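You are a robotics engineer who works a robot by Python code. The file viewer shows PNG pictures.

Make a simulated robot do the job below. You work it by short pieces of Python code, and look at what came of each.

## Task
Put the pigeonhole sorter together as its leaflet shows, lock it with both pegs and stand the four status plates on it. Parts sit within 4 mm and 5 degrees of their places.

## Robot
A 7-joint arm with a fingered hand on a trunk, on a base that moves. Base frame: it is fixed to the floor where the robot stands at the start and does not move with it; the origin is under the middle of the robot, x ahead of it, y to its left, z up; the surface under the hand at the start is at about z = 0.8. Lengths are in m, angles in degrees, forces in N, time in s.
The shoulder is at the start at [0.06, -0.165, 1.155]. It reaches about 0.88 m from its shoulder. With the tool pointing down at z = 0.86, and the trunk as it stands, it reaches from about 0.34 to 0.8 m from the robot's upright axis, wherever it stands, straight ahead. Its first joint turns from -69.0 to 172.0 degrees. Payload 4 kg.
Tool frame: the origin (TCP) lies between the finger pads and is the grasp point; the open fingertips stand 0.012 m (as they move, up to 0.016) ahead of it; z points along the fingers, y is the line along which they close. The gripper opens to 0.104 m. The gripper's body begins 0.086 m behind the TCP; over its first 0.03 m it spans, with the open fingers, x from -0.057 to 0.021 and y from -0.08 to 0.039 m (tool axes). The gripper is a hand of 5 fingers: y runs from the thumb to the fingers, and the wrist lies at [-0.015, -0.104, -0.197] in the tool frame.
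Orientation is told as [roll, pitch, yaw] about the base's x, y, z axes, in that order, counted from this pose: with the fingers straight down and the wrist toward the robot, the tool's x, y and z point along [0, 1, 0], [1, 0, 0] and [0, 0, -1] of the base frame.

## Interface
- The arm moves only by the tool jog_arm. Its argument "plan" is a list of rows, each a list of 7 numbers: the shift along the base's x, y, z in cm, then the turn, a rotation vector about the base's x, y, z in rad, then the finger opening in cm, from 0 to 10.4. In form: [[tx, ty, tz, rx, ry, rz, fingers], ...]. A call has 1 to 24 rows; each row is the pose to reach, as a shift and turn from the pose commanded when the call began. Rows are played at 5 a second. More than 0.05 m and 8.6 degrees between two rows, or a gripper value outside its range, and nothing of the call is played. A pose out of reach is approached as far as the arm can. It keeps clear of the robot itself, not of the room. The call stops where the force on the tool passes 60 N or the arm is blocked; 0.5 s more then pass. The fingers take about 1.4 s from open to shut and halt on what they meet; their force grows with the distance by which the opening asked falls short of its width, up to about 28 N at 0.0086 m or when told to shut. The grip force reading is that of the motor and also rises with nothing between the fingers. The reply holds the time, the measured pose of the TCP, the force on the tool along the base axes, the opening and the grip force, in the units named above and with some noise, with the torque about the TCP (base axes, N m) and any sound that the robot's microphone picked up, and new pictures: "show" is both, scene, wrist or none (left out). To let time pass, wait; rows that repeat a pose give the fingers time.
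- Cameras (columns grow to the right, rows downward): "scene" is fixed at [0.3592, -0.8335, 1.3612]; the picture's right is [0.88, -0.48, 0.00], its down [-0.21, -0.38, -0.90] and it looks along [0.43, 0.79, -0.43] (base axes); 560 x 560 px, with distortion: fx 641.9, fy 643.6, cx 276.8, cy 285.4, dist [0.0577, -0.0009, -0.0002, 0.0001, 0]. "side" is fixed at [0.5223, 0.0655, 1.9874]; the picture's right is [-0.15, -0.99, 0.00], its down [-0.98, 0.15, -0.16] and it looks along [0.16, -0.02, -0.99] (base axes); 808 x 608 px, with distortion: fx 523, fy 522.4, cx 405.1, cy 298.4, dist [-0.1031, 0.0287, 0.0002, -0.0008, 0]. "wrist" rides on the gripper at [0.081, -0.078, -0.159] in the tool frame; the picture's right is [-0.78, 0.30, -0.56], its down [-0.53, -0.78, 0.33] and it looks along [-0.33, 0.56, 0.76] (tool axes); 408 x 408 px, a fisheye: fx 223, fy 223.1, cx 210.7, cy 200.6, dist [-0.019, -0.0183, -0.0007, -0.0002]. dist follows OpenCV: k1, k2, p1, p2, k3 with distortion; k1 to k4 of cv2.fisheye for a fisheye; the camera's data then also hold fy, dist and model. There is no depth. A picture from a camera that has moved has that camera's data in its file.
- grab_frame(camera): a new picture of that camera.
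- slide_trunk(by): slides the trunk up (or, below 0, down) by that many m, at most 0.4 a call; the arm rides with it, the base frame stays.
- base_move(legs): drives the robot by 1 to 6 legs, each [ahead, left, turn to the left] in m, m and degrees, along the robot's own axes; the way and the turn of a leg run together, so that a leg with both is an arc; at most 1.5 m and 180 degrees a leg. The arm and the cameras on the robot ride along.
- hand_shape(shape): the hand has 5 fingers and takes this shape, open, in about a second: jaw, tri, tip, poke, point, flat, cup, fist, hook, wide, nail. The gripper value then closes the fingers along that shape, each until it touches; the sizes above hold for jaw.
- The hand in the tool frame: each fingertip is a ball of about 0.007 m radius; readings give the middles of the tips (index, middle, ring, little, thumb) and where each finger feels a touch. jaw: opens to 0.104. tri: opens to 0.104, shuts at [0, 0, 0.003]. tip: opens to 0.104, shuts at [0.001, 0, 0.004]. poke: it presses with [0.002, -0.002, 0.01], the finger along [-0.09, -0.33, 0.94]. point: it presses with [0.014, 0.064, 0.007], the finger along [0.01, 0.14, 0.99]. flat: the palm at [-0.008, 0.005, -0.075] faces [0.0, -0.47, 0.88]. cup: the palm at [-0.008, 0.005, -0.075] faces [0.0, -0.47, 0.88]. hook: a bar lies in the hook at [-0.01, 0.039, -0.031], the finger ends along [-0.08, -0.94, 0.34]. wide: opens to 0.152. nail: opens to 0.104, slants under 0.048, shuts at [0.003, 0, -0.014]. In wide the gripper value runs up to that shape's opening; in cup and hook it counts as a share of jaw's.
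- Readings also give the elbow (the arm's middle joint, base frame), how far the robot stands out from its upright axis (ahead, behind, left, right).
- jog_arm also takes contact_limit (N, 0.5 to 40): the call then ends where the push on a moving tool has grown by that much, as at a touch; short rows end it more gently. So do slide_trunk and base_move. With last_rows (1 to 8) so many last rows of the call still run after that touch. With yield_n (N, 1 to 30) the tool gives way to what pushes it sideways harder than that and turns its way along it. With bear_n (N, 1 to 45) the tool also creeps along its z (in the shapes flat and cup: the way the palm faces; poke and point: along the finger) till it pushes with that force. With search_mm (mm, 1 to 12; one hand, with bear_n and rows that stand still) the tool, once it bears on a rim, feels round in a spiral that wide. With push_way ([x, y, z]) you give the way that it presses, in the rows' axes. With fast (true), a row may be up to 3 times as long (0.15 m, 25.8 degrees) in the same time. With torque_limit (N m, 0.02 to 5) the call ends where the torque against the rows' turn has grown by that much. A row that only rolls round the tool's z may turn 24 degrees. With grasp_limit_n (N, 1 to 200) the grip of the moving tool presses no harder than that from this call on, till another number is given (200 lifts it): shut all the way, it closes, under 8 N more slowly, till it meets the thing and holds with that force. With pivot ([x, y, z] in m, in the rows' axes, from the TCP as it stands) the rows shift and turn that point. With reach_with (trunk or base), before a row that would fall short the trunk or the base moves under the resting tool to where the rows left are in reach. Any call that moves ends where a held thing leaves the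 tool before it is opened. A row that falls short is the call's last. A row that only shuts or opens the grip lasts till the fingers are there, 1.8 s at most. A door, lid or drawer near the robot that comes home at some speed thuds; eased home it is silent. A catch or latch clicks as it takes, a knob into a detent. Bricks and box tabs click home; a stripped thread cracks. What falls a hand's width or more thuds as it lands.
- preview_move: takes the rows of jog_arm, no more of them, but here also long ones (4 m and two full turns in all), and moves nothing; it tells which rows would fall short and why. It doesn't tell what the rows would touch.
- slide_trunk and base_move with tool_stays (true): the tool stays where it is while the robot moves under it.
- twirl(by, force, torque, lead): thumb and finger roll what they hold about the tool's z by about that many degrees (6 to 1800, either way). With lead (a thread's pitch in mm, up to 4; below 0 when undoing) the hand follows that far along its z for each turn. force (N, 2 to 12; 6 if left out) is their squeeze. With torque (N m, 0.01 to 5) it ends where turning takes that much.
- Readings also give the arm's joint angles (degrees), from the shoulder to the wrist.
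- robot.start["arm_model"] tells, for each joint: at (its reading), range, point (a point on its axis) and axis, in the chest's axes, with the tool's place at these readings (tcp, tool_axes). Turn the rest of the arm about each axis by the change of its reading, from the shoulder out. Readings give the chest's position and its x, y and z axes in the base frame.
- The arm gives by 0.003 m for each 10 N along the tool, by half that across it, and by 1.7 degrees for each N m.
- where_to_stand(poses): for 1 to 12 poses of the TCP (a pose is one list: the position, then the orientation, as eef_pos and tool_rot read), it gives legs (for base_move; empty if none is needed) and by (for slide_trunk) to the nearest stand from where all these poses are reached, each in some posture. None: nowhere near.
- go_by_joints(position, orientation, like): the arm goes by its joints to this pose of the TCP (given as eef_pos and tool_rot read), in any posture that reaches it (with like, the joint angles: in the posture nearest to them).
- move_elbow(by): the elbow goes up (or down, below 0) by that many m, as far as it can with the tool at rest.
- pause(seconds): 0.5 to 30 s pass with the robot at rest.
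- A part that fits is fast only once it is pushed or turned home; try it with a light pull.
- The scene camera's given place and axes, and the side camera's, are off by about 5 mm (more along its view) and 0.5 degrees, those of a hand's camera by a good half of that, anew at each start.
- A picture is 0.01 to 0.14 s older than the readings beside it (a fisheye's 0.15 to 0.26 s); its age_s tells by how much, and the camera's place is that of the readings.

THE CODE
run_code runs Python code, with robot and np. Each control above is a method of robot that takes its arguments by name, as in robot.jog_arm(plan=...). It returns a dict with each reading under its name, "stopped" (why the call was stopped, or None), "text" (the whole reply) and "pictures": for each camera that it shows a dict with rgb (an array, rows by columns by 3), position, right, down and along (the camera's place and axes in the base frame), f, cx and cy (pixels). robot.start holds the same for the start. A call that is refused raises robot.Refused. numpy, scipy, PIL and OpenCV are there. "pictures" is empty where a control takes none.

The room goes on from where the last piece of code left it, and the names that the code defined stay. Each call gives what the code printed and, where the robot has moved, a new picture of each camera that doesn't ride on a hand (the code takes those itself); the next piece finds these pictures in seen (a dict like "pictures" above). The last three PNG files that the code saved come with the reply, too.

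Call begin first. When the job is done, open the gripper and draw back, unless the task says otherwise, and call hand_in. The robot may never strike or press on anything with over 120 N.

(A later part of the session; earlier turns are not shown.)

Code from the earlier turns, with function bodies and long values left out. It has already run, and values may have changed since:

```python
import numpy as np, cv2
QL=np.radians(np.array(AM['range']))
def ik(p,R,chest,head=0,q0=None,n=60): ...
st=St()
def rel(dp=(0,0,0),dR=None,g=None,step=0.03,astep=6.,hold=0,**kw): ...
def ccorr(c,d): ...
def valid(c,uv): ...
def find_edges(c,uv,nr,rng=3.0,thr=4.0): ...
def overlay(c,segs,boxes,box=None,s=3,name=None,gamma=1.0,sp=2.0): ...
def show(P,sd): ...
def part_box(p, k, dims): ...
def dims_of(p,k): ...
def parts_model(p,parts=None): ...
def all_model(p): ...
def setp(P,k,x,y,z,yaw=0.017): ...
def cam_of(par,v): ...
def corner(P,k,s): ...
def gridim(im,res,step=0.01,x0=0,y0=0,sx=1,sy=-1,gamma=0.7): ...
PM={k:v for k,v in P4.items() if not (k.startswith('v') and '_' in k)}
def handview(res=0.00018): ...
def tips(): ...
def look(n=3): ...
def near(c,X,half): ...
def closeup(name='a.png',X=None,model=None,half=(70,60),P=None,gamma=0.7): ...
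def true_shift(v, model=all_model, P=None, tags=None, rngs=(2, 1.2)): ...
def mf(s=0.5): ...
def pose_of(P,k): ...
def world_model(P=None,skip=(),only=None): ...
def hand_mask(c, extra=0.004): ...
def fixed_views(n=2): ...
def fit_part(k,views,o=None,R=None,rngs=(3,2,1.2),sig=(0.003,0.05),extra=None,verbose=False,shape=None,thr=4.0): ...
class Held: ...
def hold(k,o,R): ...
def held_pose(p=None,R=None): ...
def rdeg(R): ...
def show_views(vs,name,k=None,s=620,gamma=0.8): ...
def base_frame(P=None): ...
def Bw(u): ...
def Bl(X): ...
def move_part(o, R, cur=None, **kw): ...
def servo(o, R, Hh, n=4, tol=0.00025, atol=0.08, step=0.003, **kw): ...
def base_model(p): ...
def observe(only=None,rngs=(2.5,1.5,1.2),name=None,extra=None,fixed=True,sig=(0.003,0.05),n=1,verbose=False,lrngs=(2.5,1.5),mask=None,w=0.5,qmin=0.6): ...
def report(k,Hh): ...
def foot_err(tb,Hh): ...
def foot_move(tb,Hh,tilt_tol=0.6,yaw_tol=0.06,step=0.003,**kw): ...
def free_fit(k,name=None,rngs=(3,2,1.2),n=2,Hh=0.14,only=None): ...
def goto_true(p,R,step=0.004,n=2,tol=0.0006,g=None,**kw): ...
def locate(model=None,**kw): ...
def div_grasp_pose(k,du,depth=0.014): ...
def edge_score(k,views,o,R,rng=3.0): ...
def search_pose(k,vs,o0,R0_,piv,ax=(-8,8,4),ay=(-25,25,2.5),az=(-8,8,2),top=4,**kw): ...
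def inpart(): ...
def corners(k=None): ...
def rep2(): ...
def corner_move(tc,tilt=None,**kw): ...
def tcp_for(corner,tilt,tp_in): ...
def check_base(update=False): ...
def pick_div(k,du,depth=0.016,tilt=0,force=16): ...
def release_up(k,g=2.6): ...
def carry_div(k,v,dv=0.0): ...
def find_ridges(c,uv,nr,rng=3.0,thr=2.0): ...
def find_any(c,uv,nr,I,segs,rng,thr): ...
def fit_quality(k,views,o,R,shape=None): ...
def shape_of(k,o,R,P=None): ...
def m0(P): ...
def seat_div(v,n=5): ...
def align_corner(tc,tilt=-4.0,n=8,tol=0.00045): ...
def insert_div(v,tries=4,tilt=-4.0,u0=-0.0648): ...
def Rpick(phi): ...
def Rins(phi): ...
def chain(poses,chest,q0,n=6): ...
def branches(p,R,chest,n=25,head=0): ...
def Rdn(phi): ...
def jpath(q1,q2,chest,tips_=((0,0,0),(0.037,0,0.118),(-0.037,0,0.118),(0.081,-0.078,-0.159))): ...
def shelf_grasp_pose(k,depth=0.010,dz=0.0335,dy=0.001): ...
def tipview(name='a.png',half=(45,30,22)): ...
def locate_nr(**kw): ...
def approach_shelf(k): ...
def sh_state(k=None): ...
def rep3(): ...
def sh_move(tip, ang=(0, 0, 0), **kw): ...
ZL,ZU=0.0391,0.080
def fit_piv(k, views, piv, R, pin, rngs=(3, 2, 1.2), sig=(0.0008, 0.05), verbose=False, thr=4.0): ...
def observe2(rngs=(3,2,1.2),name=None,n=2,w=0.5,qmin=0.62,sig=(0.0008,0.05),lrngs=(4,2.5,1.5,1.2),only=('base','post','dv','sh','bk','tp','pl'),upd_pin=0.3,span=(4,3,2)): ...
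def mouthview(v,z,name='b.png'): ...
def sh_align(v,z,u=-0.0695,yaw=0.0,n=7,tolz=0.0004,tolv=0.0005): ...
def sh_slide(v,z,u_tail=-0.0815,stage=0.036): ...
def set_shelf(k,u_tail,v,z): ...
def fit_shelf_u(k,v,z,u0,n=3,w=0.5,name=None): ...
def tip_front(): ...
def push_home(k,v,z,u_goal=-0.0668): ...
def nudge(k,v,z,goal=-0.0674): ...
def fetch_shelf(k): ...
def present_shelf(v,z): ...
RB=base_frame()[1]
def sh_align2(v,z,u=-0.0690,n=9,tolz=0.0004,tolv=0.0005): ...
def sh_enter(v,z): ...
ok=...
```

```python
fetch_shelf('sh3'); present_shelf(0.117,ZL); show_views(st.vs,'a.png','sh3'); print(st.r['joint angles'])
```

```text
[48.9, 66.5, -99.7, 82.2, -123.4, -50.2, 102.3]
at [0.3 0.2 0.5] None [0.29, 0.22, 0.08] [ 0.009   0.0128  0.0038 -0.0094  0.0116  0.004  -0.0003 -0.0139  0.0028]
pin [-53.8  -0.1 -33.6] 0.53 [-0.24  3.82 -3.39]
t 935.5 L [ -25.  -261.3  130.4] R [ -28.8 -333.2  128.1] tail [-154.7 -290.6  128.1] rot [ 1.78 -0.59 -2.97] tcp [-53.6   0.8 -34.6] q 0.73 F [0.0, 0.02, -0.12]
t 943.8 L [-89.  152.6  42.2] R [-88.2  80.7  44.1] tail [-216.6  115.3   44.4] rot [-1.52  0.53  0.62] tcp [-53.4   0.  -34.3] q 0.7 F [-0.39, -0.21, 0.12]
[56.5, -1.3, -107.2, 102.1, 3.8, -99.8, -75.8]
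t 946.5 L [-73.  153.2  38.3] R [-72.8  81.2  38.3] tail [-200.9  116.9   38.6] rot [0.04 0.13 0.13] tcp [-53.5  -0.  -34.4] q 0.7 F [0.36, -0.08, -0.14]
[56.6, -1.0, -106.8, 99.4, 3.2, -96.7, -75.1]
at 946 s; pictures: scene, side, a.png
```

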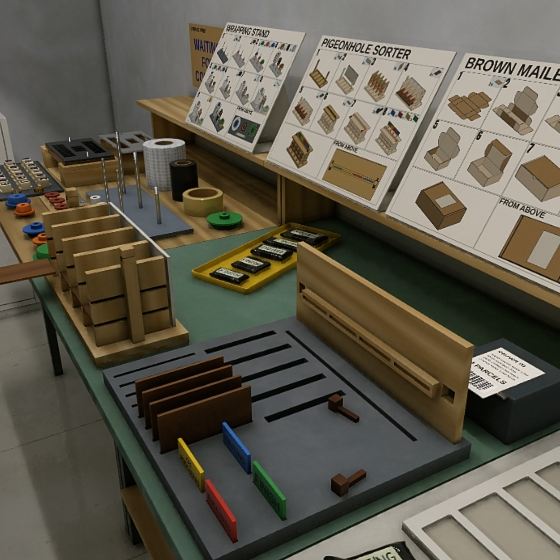

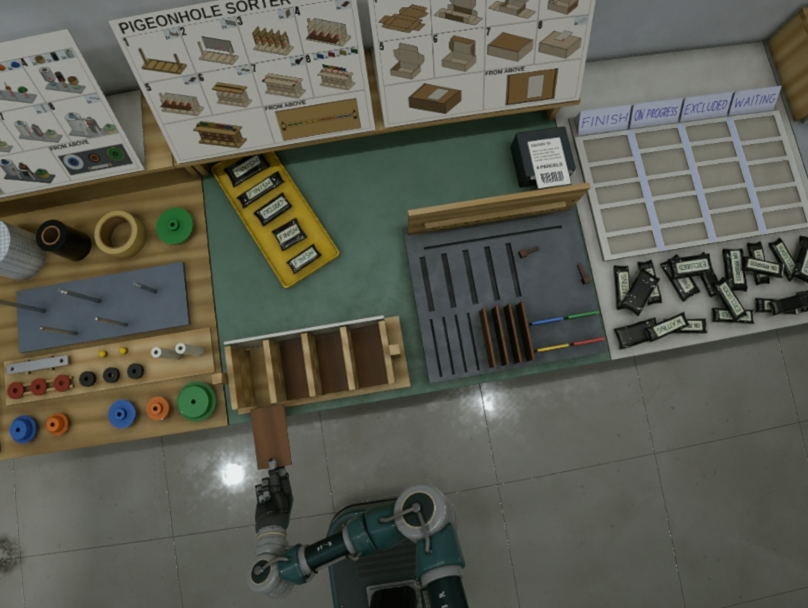

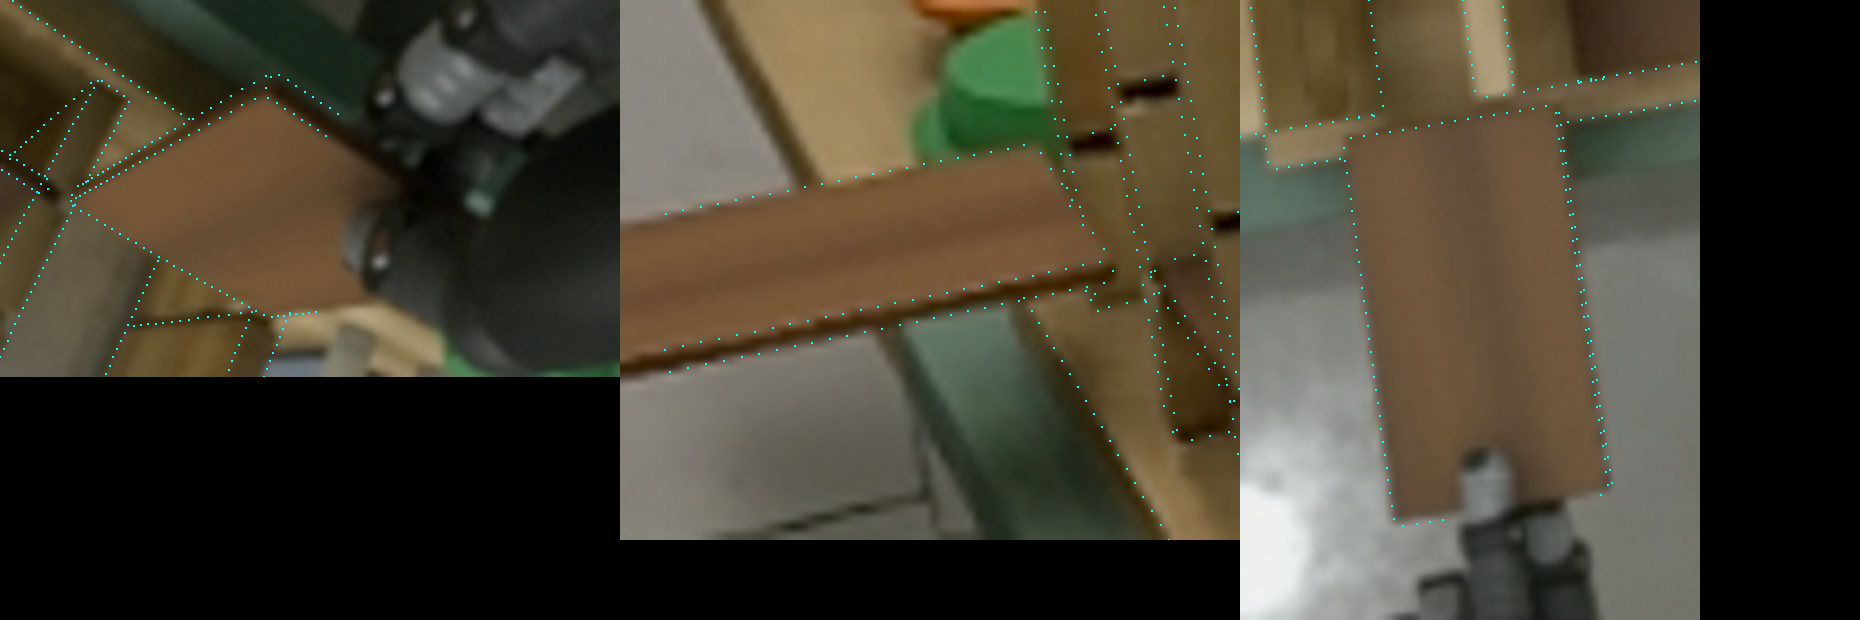

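```python
def finish_shelf(k,v,z):
    ok=sh_enter(v,z); print('enter',ok, st.r['joint angles'])
    if ok: ok=sh_slide(v,z); print('slide',ok)
    if ok:
        push_home(k,v,z); nudge(k,v,z,goal=-0.0678); show_views(st.vs,'a.png',k)
    return ok
finish_shelf('sh3',0.117,ZL)
```

```text
t 947.6 L [-70.9 153.2  38.9] R [-70.9  81.2  38.9] tail [-198.9  117.1   39.4] rot [0.01 0.21 0.04] tcp [-53.4   0.  -34.5] q 0.71 F [0.32, -0.03, -0.72]
t 951.5 L [-59.7 153.1  38.7] R [-59.5  81.1  37.9] tail [-187.6  116.7   38.6] rot [0.64 0.16 0.17] tcp [-53.6   0.1 -34.8] q 0.77 F [-0.35, -0.05, -0.53]
enter True [57.2, -0.7, -106.1, 98.1, 3.7, -94.8, -75.8]
t 955.0 L [-22.6 152.8  38.5] R [-22.7  80.8  38.1] tail [-150.6  116.9   39.4] rot [ 0.37  0.5  -0.05] tcp [-53.8  -0.  -34.9] q 0.69 F [-0.23, 0.46, -0.84]
t 958.5 L [ 13.9 153.4  38. ] R [13.6 81.4 37.8] tail [-114.2  117.9   38.3] rot [ 0.2   0.17 -0.2 ] tcp [-53.6   0.1 -35.1] q 0.55 F [0.33, -0.28, -0.33]
t 961.5 L [ 45.6 151.2  38.5] R [45.1 79.2 38.2] tail [-82.6 116.2  38.7] rot [ 0.21  0.16 -0.44] tcp [-53.6   0.1 -34.9] q 0.5 F [-0.42, 0.01, -1.55]
slide True
sh3 tail at -70.98 +- 0.89 q 0.53
tips [-70.1 116.8  39. ] None [0.06, 0.6, 0.21]
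tips [-69.9 116.1  39. ] None [-0.33, 0.1, 0.06]
tips [-67.9 117.3  38.7] [-0.07, 0.07, 0.3]
sh3 tail at -66.58 +- 0.62 q 0.35
at 979 s; pictures: scene, side, a.png
```

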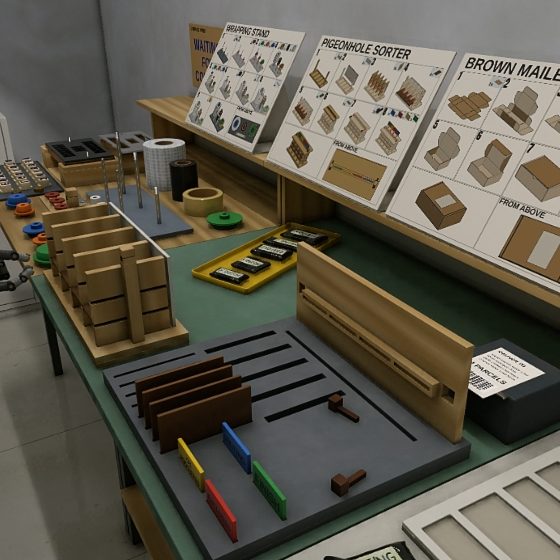

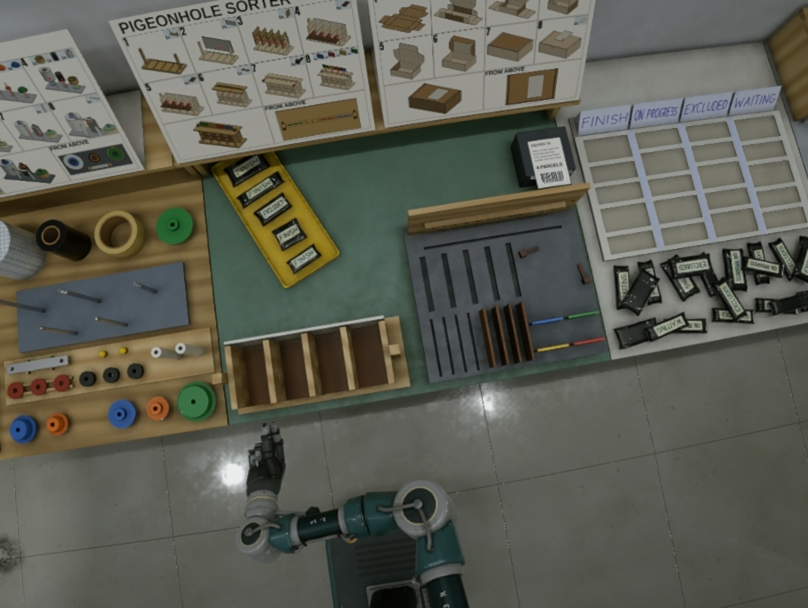

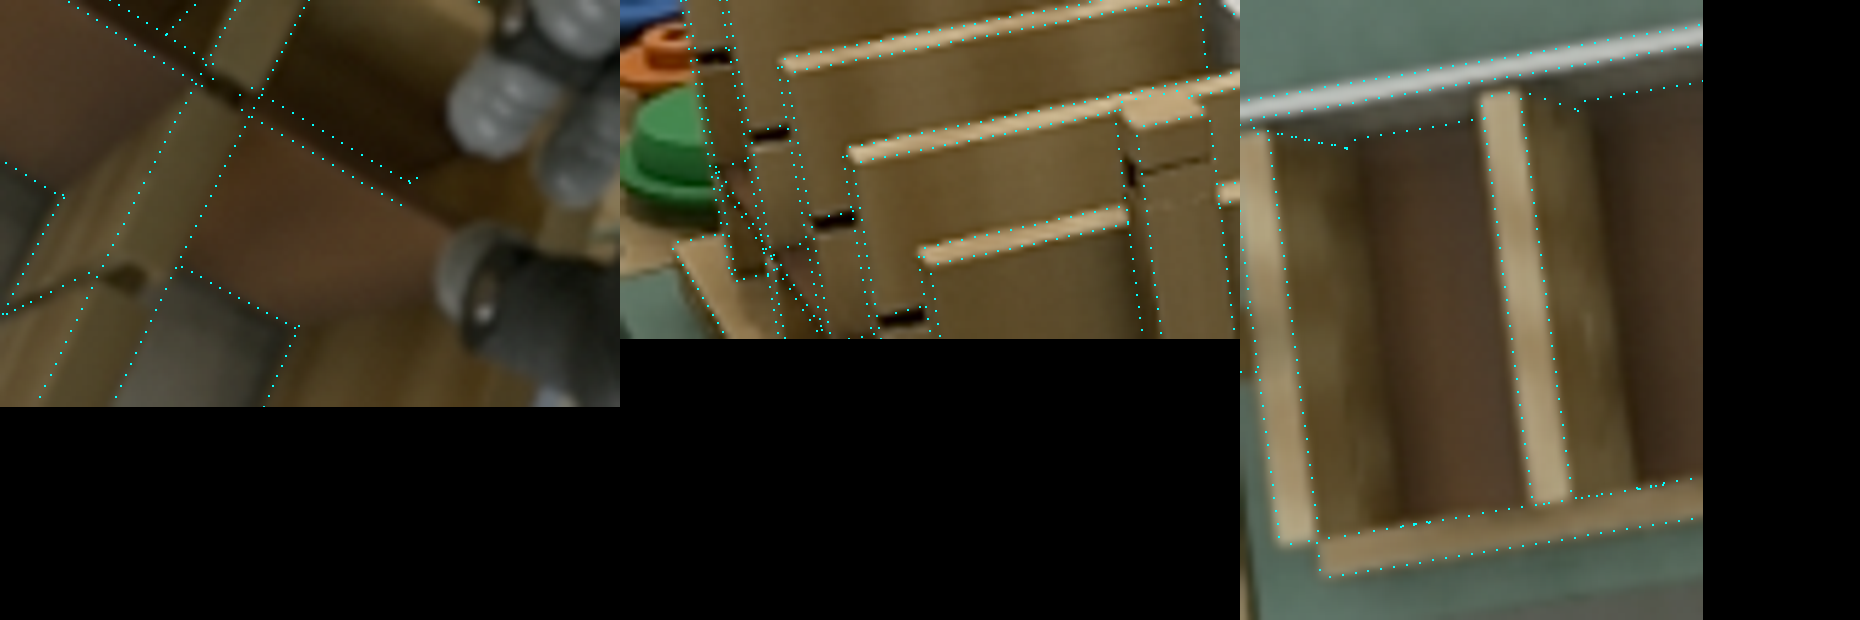

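```python
print(ZU,ZL,{k:round(PM[k],4) for k in PM if k.startswith('d')})
ch=st.r['chest position']; print(ch)
q=np.radians([48.9, 66.5, -99.7, 82.2, -123.4, -50.2, 102.3])
for k in ['sh4','sh5','sh6','sh7']:
    p=shelf_grasp_pose(k); q,e,m,_=ik(p,Rpick(0),ch,q0=q); print(k,p.round(3),np.degrees(q).round(0),round(e,4),round(m,1))
fetch_shelf('sh4'); present_shelf(-0.117,ZU); show_views(st.vs,'a.png','sh4'); print(st.r['joint angles'])
```

```text
0.08 0.0391 {'dL': np.float64(0.1245), 'dT': 0.012, 'dH': 0.1418, 'dv0x': np.float64(0.7343), 'dv0y': np.float64(-0.014), 'dv0z': np.float64(0.9508), 'dv0yaw': np.float64(0.024), 'dv0rx': np.float64(0.0019), 'dv0ry': 0.0, 'dv1x': np.float64(0.7353), 'dv1y': np.float64(-0.0639), 'dv1z': np.float64(0.9507), 'dv1yaw': np.float64(0.0235), 'dv1rx': np.float64(-0.0004), 'dv1ry': 0.0, 'dv2x': np.float64(0.7363), 'dv2y': np.float64(-0.1139), 'dv2z': np.float64(0.9507), 'dv2yaw': np.float64(0.0235), 'dv2rx': np.float64(0.0004), 'dv2ry': 0.0, 'dv3x': np.float64(0.7375), 'dv3y': np.float64(-0.1639), 'dv3z': np.float64(0.9507), 'dv3yaw': np.float64(0.0231), 'dv3rx': np.float64(-0.0003), 'dv3ry': 0.0, 'dv4x': np.float64(0.7386), 'dv4y': np.float64(-0.2139), 'dv4z': np.float64(0.9507), 'dv4yaw': np.float64(0.0214), 'dv4rx': np.float64(-0.0015), 'dv4ry': 0.0, 'dg1a': np.float64(0.047), 'dg1b': 0.0525, 'dg2a': np.float64(0.088), 'dg2b': 0.094, 'dr1': np.float64(0.0493), 'dr2': np.float64(0.0901)}
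[-0.0577, 0.2031, 1.214]
sh4 [ 0.537 -0.124  0.848] [  53.   63. -103.   70. -126.  -55.  112.] 0.0 37.6
sh5 [ 0.538 -0.153  0.848] [  53.   63. -105.   65. -128.  -58.  116.] 0.0 36.0
sh6 [ 0.538 -0.181  0.848] [  54.   62. -107.   60. -129.  -62.  120.] 0.0 34.9
sh7 [ 0.539 -0.208  0.848] [  54.   61. -108.   53. -130.  -67.  124.] 0.0 34.3
[48.4, 67.3, -99.7, 78.2, -125.8, -53.3, 106.6]
at [ 0.8 -1.2 -0.4] None [-0.44, -0.1, 0.04] [ 0.009   0.0116  0.0042 -0.0083  0.0122  0.004   0.0004 -0.0127  0.0029]
pin [-53.7   0.4 -33.6] 0.79 [2.29 3.32 0.27]
t 1016.7 L [ -25.8 -260.5  124.7] R [ -29.3 -332.2  119.5] tail [-155.2 -290.5  129.8] rot [ 4.19  3.34 -2.72] tcp [-53.5   0.3 -34.2] q 0.59 F [-0.05, -0.11, -0.51]
t 1021.7 L [-85.  -82.3  81. ] R [ -85.4 -154.3   80.8] tail [-213.1 -117.7   83.8] rot [ 0.14  1.28 -0.31] tcp [-52.8   0.7 -33.8] q 0.64 F [0.3, 0.55, -0.14]
[62.6, 38.9, -115.3, 131.6, -10.0, -92.6, -76.6]
t 1023.6 L [-72.6 -80.   81.1] R [ -72.4 -152.    81.1] tail [-200.5 -116.4   81.2] rot [-0.01  0.02  0.17] tcp [-53.2   0.5 -33.9] q 0.67 F [0.08, 0.02, -0.16]
[62.9, 38.6, -115.3, 129.2, -11.1, -90.6, -76.6]
at 1024 s; pictures: scene, side, a.png
```

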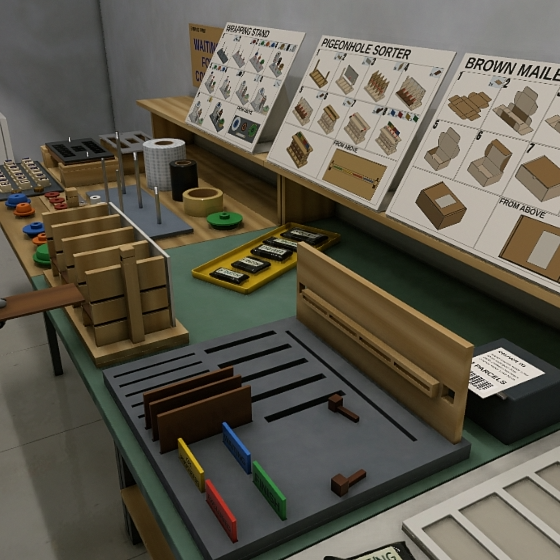

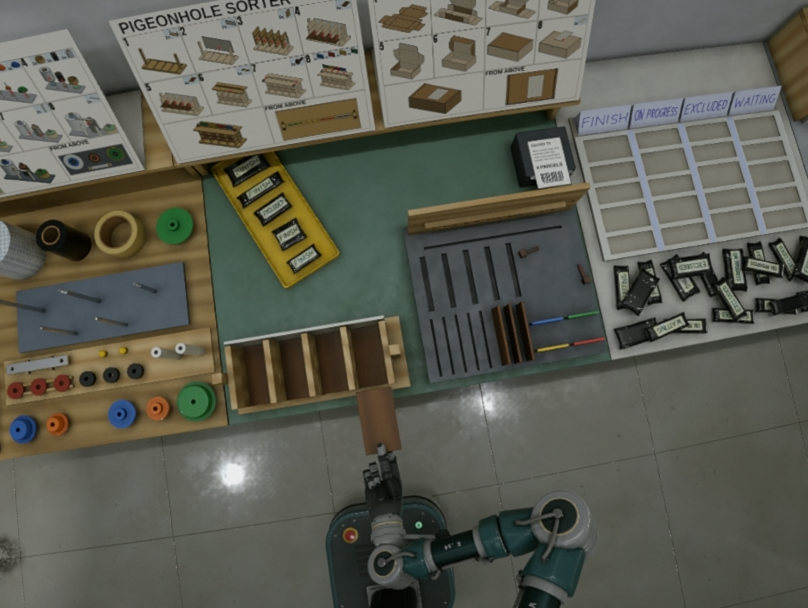

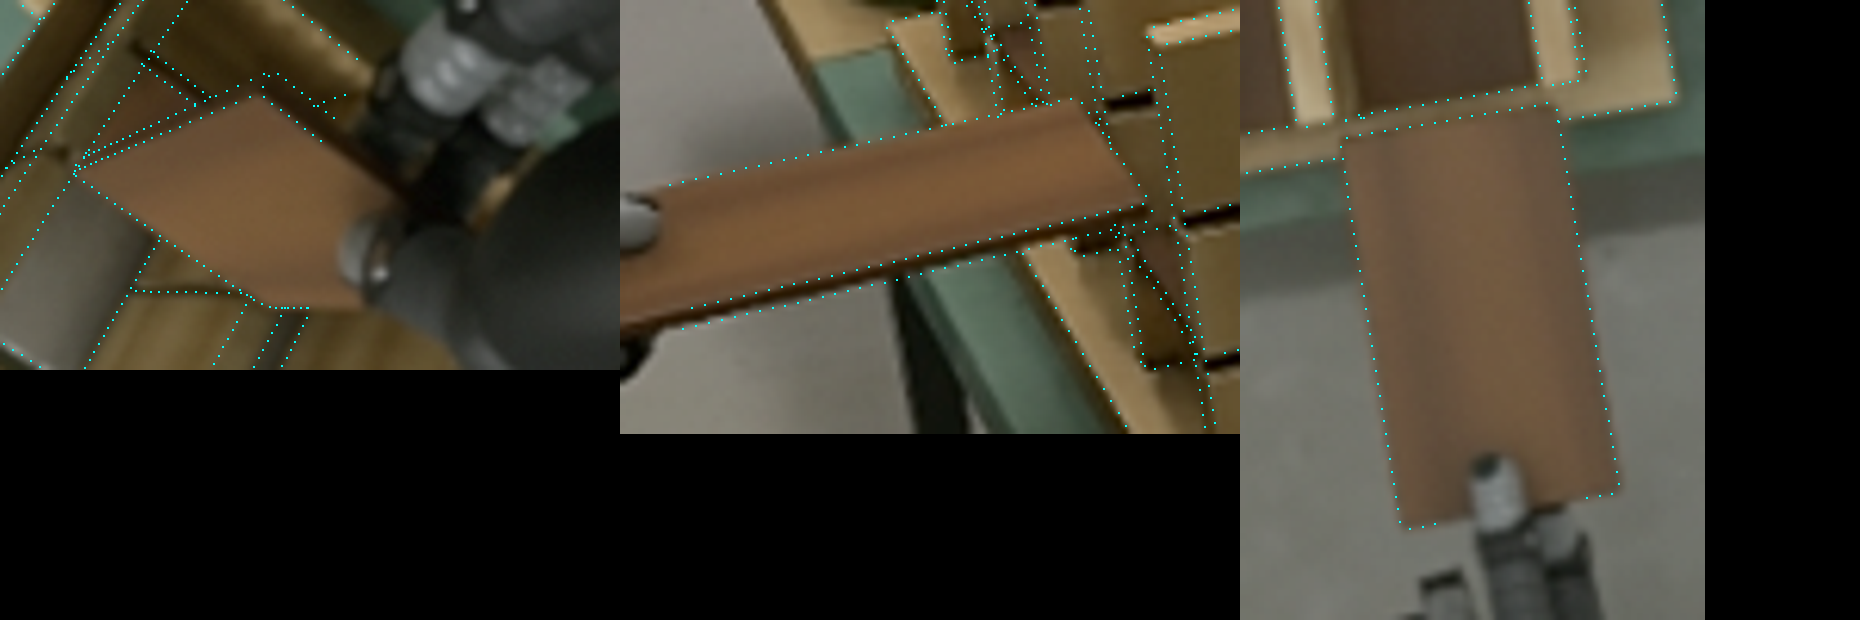

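```python
ZU=0.0798
finish_shelf('sh4',-0.117,ZU)
```

```text
t 1025.2 L [-70.5 -80.9  79.6] R [ -70.3 -152.9   80.2] tail [-198.4 -117.1   80.1] rot [-0.45  0.08  0.12] tcp [-53.    0.4 -33.8] q 0.72 F [0.05, -0.21, -0.42]
t 1029.2 L [-58.8 -81.   79.2] R [ -58.8 -153.    79.4] tail [-186.8 -116.9   79.8] rot [-0.15  0.23 -0.04] tcp [-52.8   0.8 -34. ] q 0.72 F [-0.03, 0.01, -0.31]
enter True [63.7, 38.7, -114.4, 127.3, -9.8, -88.3, -77.0]
t 1032.7 L [-24.5 -81.   79.1] R [ -24.1 -153.    78.7] tail [-152.3 -117.6   79.6] rot [0.32 0.33 0.27] tcp [-52.3   1.  -34.3] q 0.65 F [0.01, -0.16, -0.23]
t 1036.3 L [ 12.7 -79.3  78.4] R [  13.1 -151.3   77.7] tail [-115.1 -116.1   79.4] rot [0.51 0.59 0.36] tcp [-52.2   0.9 -34.3] q 0.65 F [0.21, 0.04, -0.76]
t 1039.8 L [ 46.9 -81.8  78.1] R [  46.9 -153.8   77.1] tail [ -81.1 -117.8   79. ] rot [0.78 0.62 0.01] tcp [-52.4   0.6 -34. ] q 0.55 F [-0.05, -0.09, -1.22]
slide True
sh4 tail at -71.19 +- 0.69 q 0.51
tips [ -69.6 -117.5   79.9] None [-0.26, 0.11, 0.15]
tips [ -69.3 -117.2   79.8] None [-0.33, 0.36, -0.06]
tips [ -67.3 -117.1   79.7] [-0.24, 0.25, 0.44]
sh4 tail at -68.18 +- 0.49 q 0.5
at 1058 s; pictures: scene, side, a.png
```

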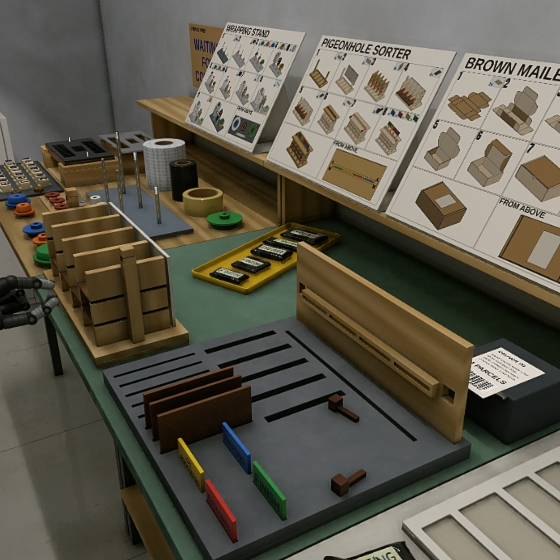

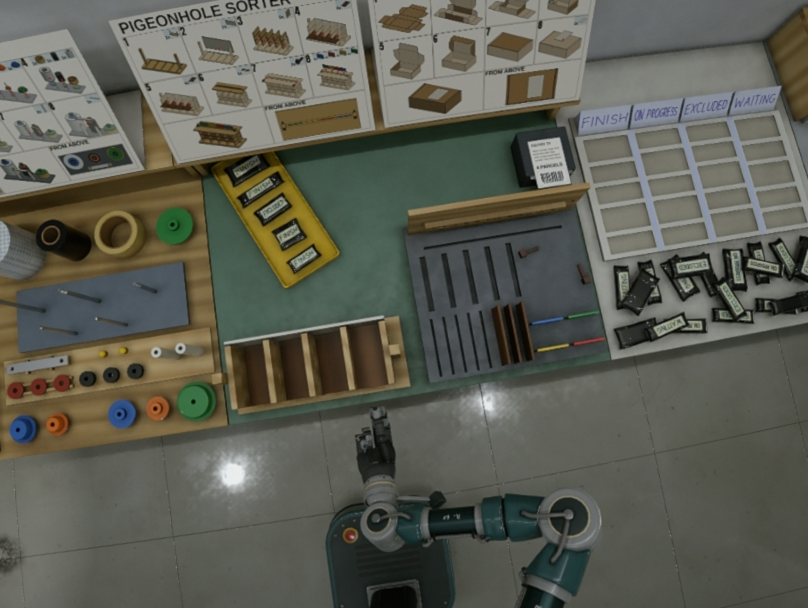

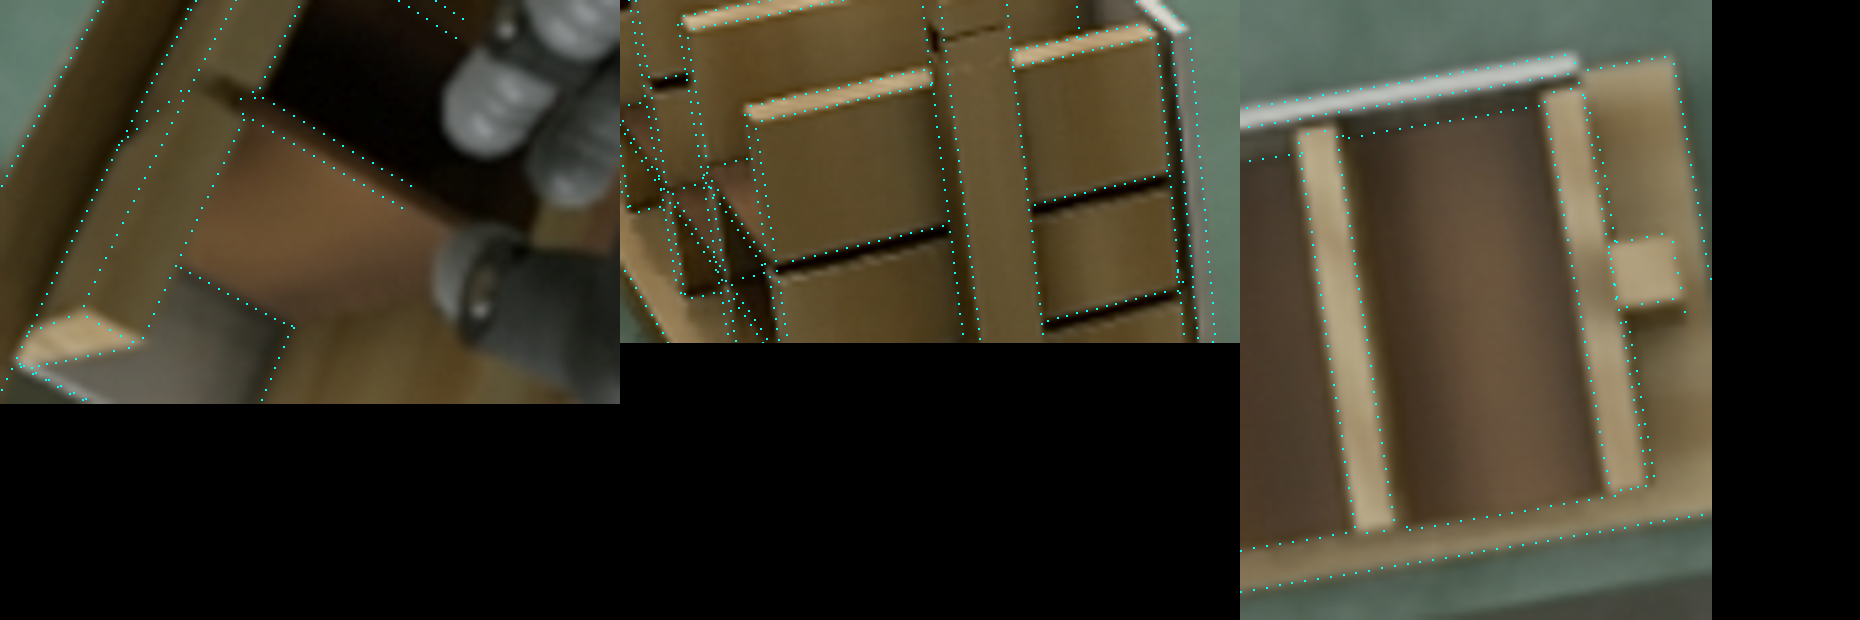

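```python
fetch_shelf('sh5'); present_shelf(-0.039,ZU); show_views(st.vs,'b.png','sh5'); print(st.r['joint angles'])
finish_shelf('sh5',-0.039,ZU)
```

```text
[47.6, 66.0, -100.3, 70.9, -128.8, -58.0, 111.4]
at [0.8 0.5 0. ] None [-0.02, -0.08, -0.06] [ 0.0087  0.0123  0.0047 -0.0094  0.0116  0.0039 -0.0001 -0.0134  0.0019]
pin [-54.   -0.3 -34.1] 0.84 [-1.43  3.26  0.55]
t 1091.1 L [ -27.2 -255.9  124.9] R [ -28.6 -327.9  124.3] tail [-155.8 -289.4  128.2] rot [ 0.46  1.58 -1.11] tcp [-54.3  -0.  -33.8] q 0.64 F [-0.08, -0.05, 0.03]
t 1097.1 L [-87.1  -6.2  81.5] R [-89.3 -78.1  83.1] tail [-216.1  -38.1   84.5] rot [-1.25  1.   -1.79] tcp [-53.4  -0.5 -33.5] q 0.64 F [-0.03, 0.07, -0.09]
[62.9, 23.3, -112.2, 126.2, -1.2, -100.0, -71.7]
t 1099.1 L [-72.4  -3.9  78.8] R [-72.3 -75.9  78.2] tail [-200.3  -40.    79.2] rot [0.49 0.32 0.04] tcp [-53.4  -0.5 -33.4] q 0.68 F [-0.13, 0.07, -0.28]
[63.7, 25.1, -112.7, 124.4, -2.9, -94.6, -71.4]
t 1100.3 L [-70.6  -4.1  80.4] R [-70.5 -76.1  79.9] tail [-198.6  -40.3   81.1] rot [0.36 0.41 0.08] tcp [-53.2  -0.4 -33.4] q 0.69 F [0.12, -0.29, -0.31]
t 1101.3 L [-69.9  -3.6  79.8] R [-69.7 -75.6  79.2] tail [-197.8  -40.1   80.5] rot [0.47 0.45 0.19] tcp [-53.   -0.3 -33.4] q 0.65 F [0.21, 0.18, -0.11]
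t 1102.3 L [-70.5  -2.5  80.2] R [-70.1 -74.5  79.7] tail [-198.3  -39.1   81. ] rot [0.4  0.46 0.26] tcp [-52.8  -0.3 -33.3] q 0.66 F [0.12, -0.12, -0.27]
t 1103.3 L [-69.1  -2.6  79.8] R [-69.  -74.6  79.4] tail [-197.   -38.8   80.6] rot [0.33 0.45 0.09] tcp [-52.7  -0.4 -33.2] q 0.72 F [0.0, -0.22, -0.54]
t 1107.4 L [-58.2  -2.4  79.5] R [-57.8 -74.4  79.1] tail [-186.   -39.1   80.5] rot [0.35 0.52 0.3 ] tcp [-52.9  -0.5 -33.3] q 0.68 F [0.12, -0.24, 0.1]
enter True [64.6, 25.3, -111.7, 122.7, -1.6, -92.4, -72.2]
t 1110.9 L [-22.6  -1.1  79.1] R [-21.3 -73.1  78.3] tail [-149.9  -39.5   79.3] rot [0.61 0.27 1.07] tcp [-52.6  -0.3 -33.5] q 0.63 F [0.08, -0.19, -0.59]
t 1114.5 L [14.5  0.2 78.6] R [ 15.9 -71.8  77.9] tail [-112.8  -38.2   79.4] rot [0.57 0.53 1.09] tcp [-52.6  -0.2 -33.7] q 0.59 F [0.32, -0.06, -0.5]
t 1117.6 L [46.1 -0.5 78.4] R [ 47.7 -72.5  77.6] tail [-81.1 -39.3  78.3] rot [0.59 0.13 1.28] tcp [-52.6  -0.3 -33.5] q 0.59 F [0.15, -0.25, -0.47]
slide True
sh5 tail at -71.6 +- 0.65 q 0.64
tips [-71.3 -39.1  78.8] None [-0.5, 0.01, -0.13]
tips [-68.6 -38.5  80. ] None [0.1, 0.13, -0.11]
tips [-68.5 -38.6  80. ] [-0.37, 0.07, 0.16]
sh5 tail at -68.88 +- 0.49 q 0.62
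at 1136 s; pictures: scene, side, b.png, a.png
```

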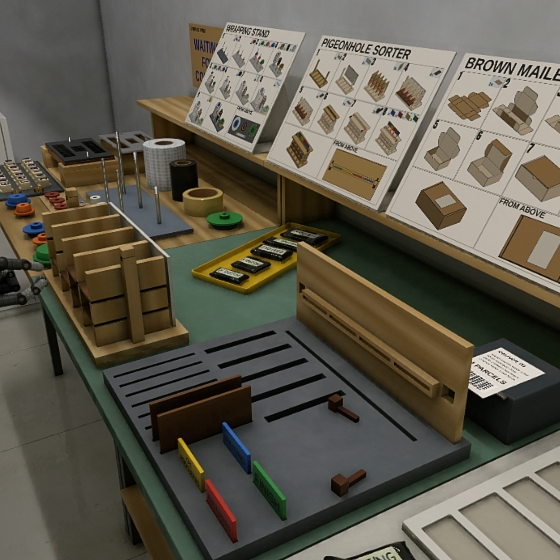

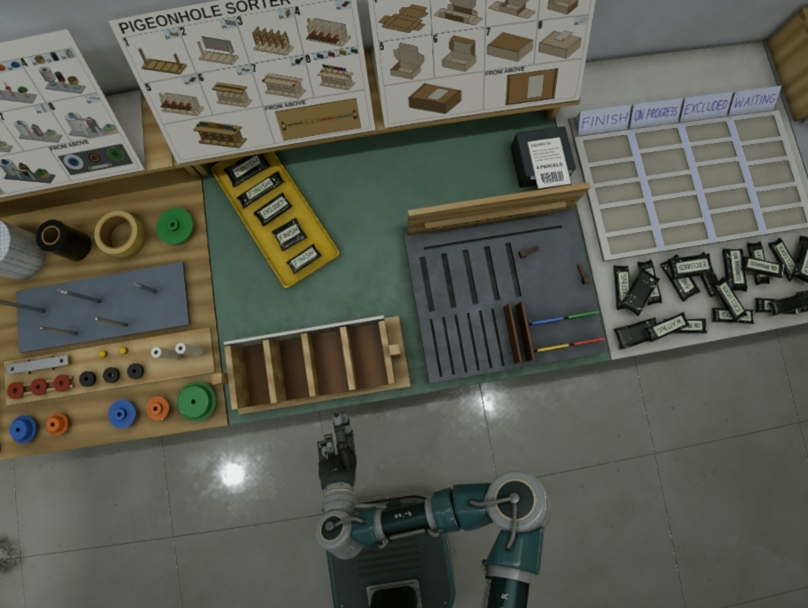

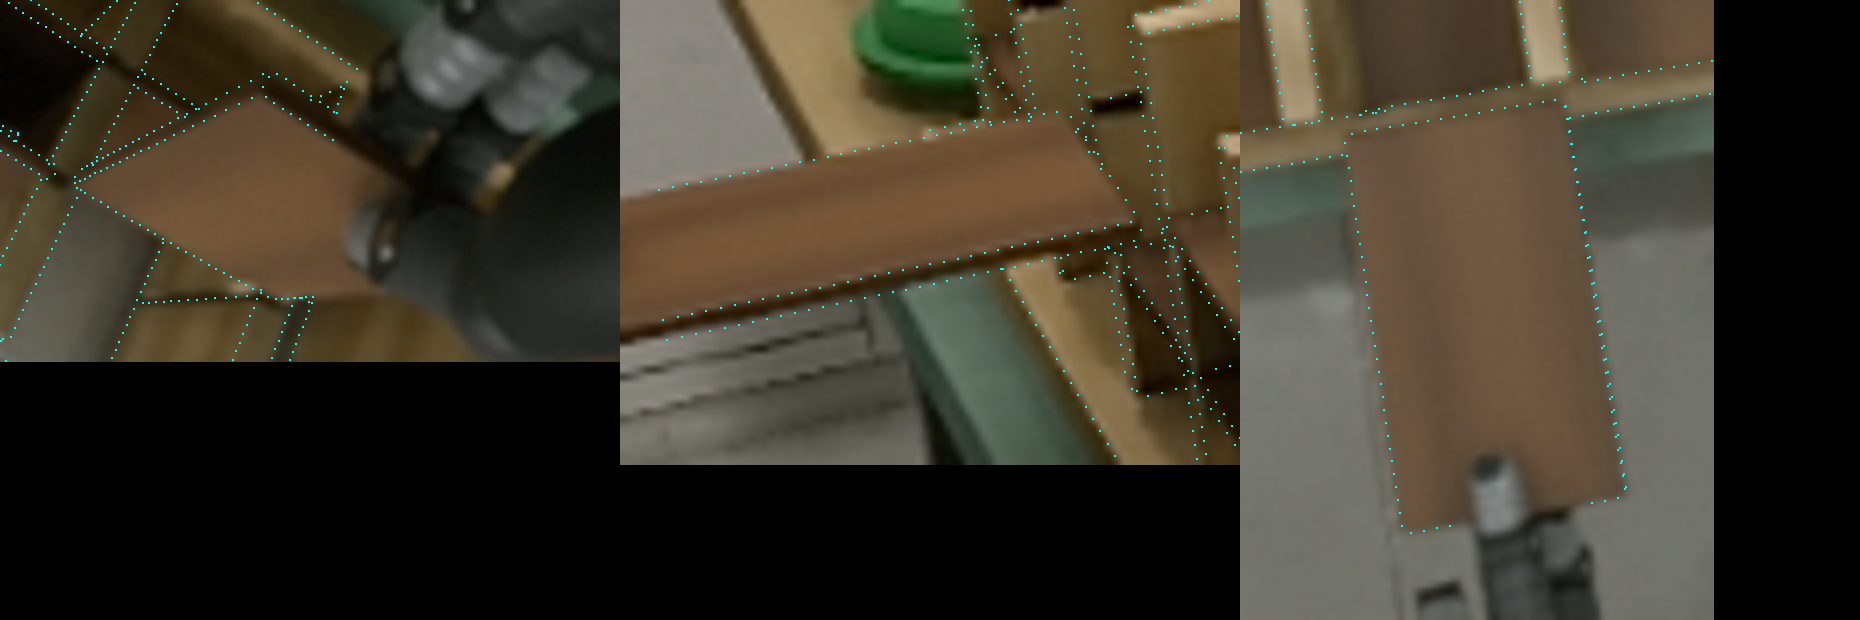

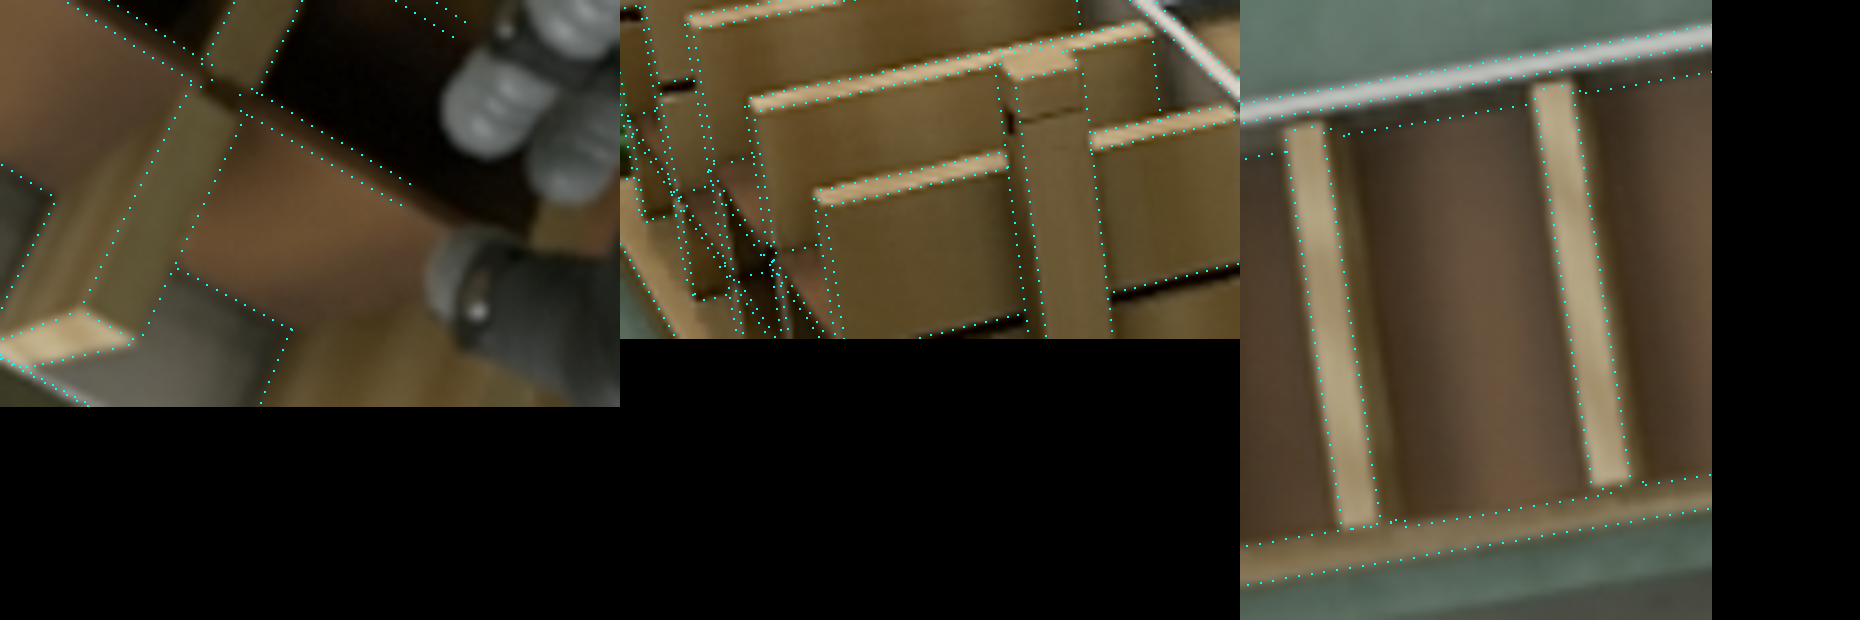

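```python
nudge('sh5',-0.039,ZU,goal=-0.0666)
rel(RB@np.array([0,-0.078,0]),step=0.015)
nudge('sh4',-0.117,ZU,goal=-0.0664); show_views(st.vs,'b.png','sh4')
fetch_shelf('sh6'); present_shelf(0.039,ZU); show_views(st.vs,'a.png','sh6'); print(st.r['joint angles'])
```

```text
tips [-68.4 -38.3  79.6] None [0.19, -0.46, -0.13]
tips [-66.6 -38.6  79.3] [-0.2, -0.09, -0.15]
sh5 tail at -67.3 +- 0.55 q 0.5
tips [ -67.6 -116.1   79.4] None [0.1, -0.1, -0.13]
tips [ -65.8 -116.3   78.6] [-0.44, 0.03, 0.16]
sh4 tail at -68.84 +- 0.72 q 0.45
[50.7, 66.0, -104.7, 66.8, -128.7, -61.4, 114.7]
at [0.2 0.2 0.4] None [0.0, -0.15, 0.38] [ 0.0084  0.0129  0.0042 -0.009   0.0126  0.0042 -0.0002 -0.0139  0.0029]
pin [-54.3  -0.3 -33.6] 0.86 [-1.92  3.13 -0.46]
t 1192.8 L [ -25.4 -256.8  125.8] R [ -25.9 -328.8  125.8] tail [-153.6 -292.   128.3] rot [-0.    1.14 -0.36] tcp [-54.3   0.2 -33.9] q 0.65 F [-0.44, 0.04, -0.63]
t 1200.2 L [-85.5  72.3  81.3] R [-86.2   0.3  80. ] tail [-213.8   37.4   83.9] rot [ 1.04  1.46 -0.53] tcp [-53.6  -0.3 -33.1] q 0.52 F [-0.05, -0.04, -0.22]
[60.0, 10.2, -107.5, 116.5, 2.2, -103.6, -73.1]
t 1202.2 L [-72.9  75.9  79.3] R [-72.5   3.9  79.8] tail [-200.7   39.1   79.5] rot [-0.38 -0.02  0.34] tcp [-53.5  -0.4 -33.1] q 0.61 F [-0.15, -0.37, -0.33]
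[60.5, 9.8, -108.2, 113.8, 1.5, -101.9, -73.9]
at 1202 s; pictures: scene, side, b.png, a.png
```

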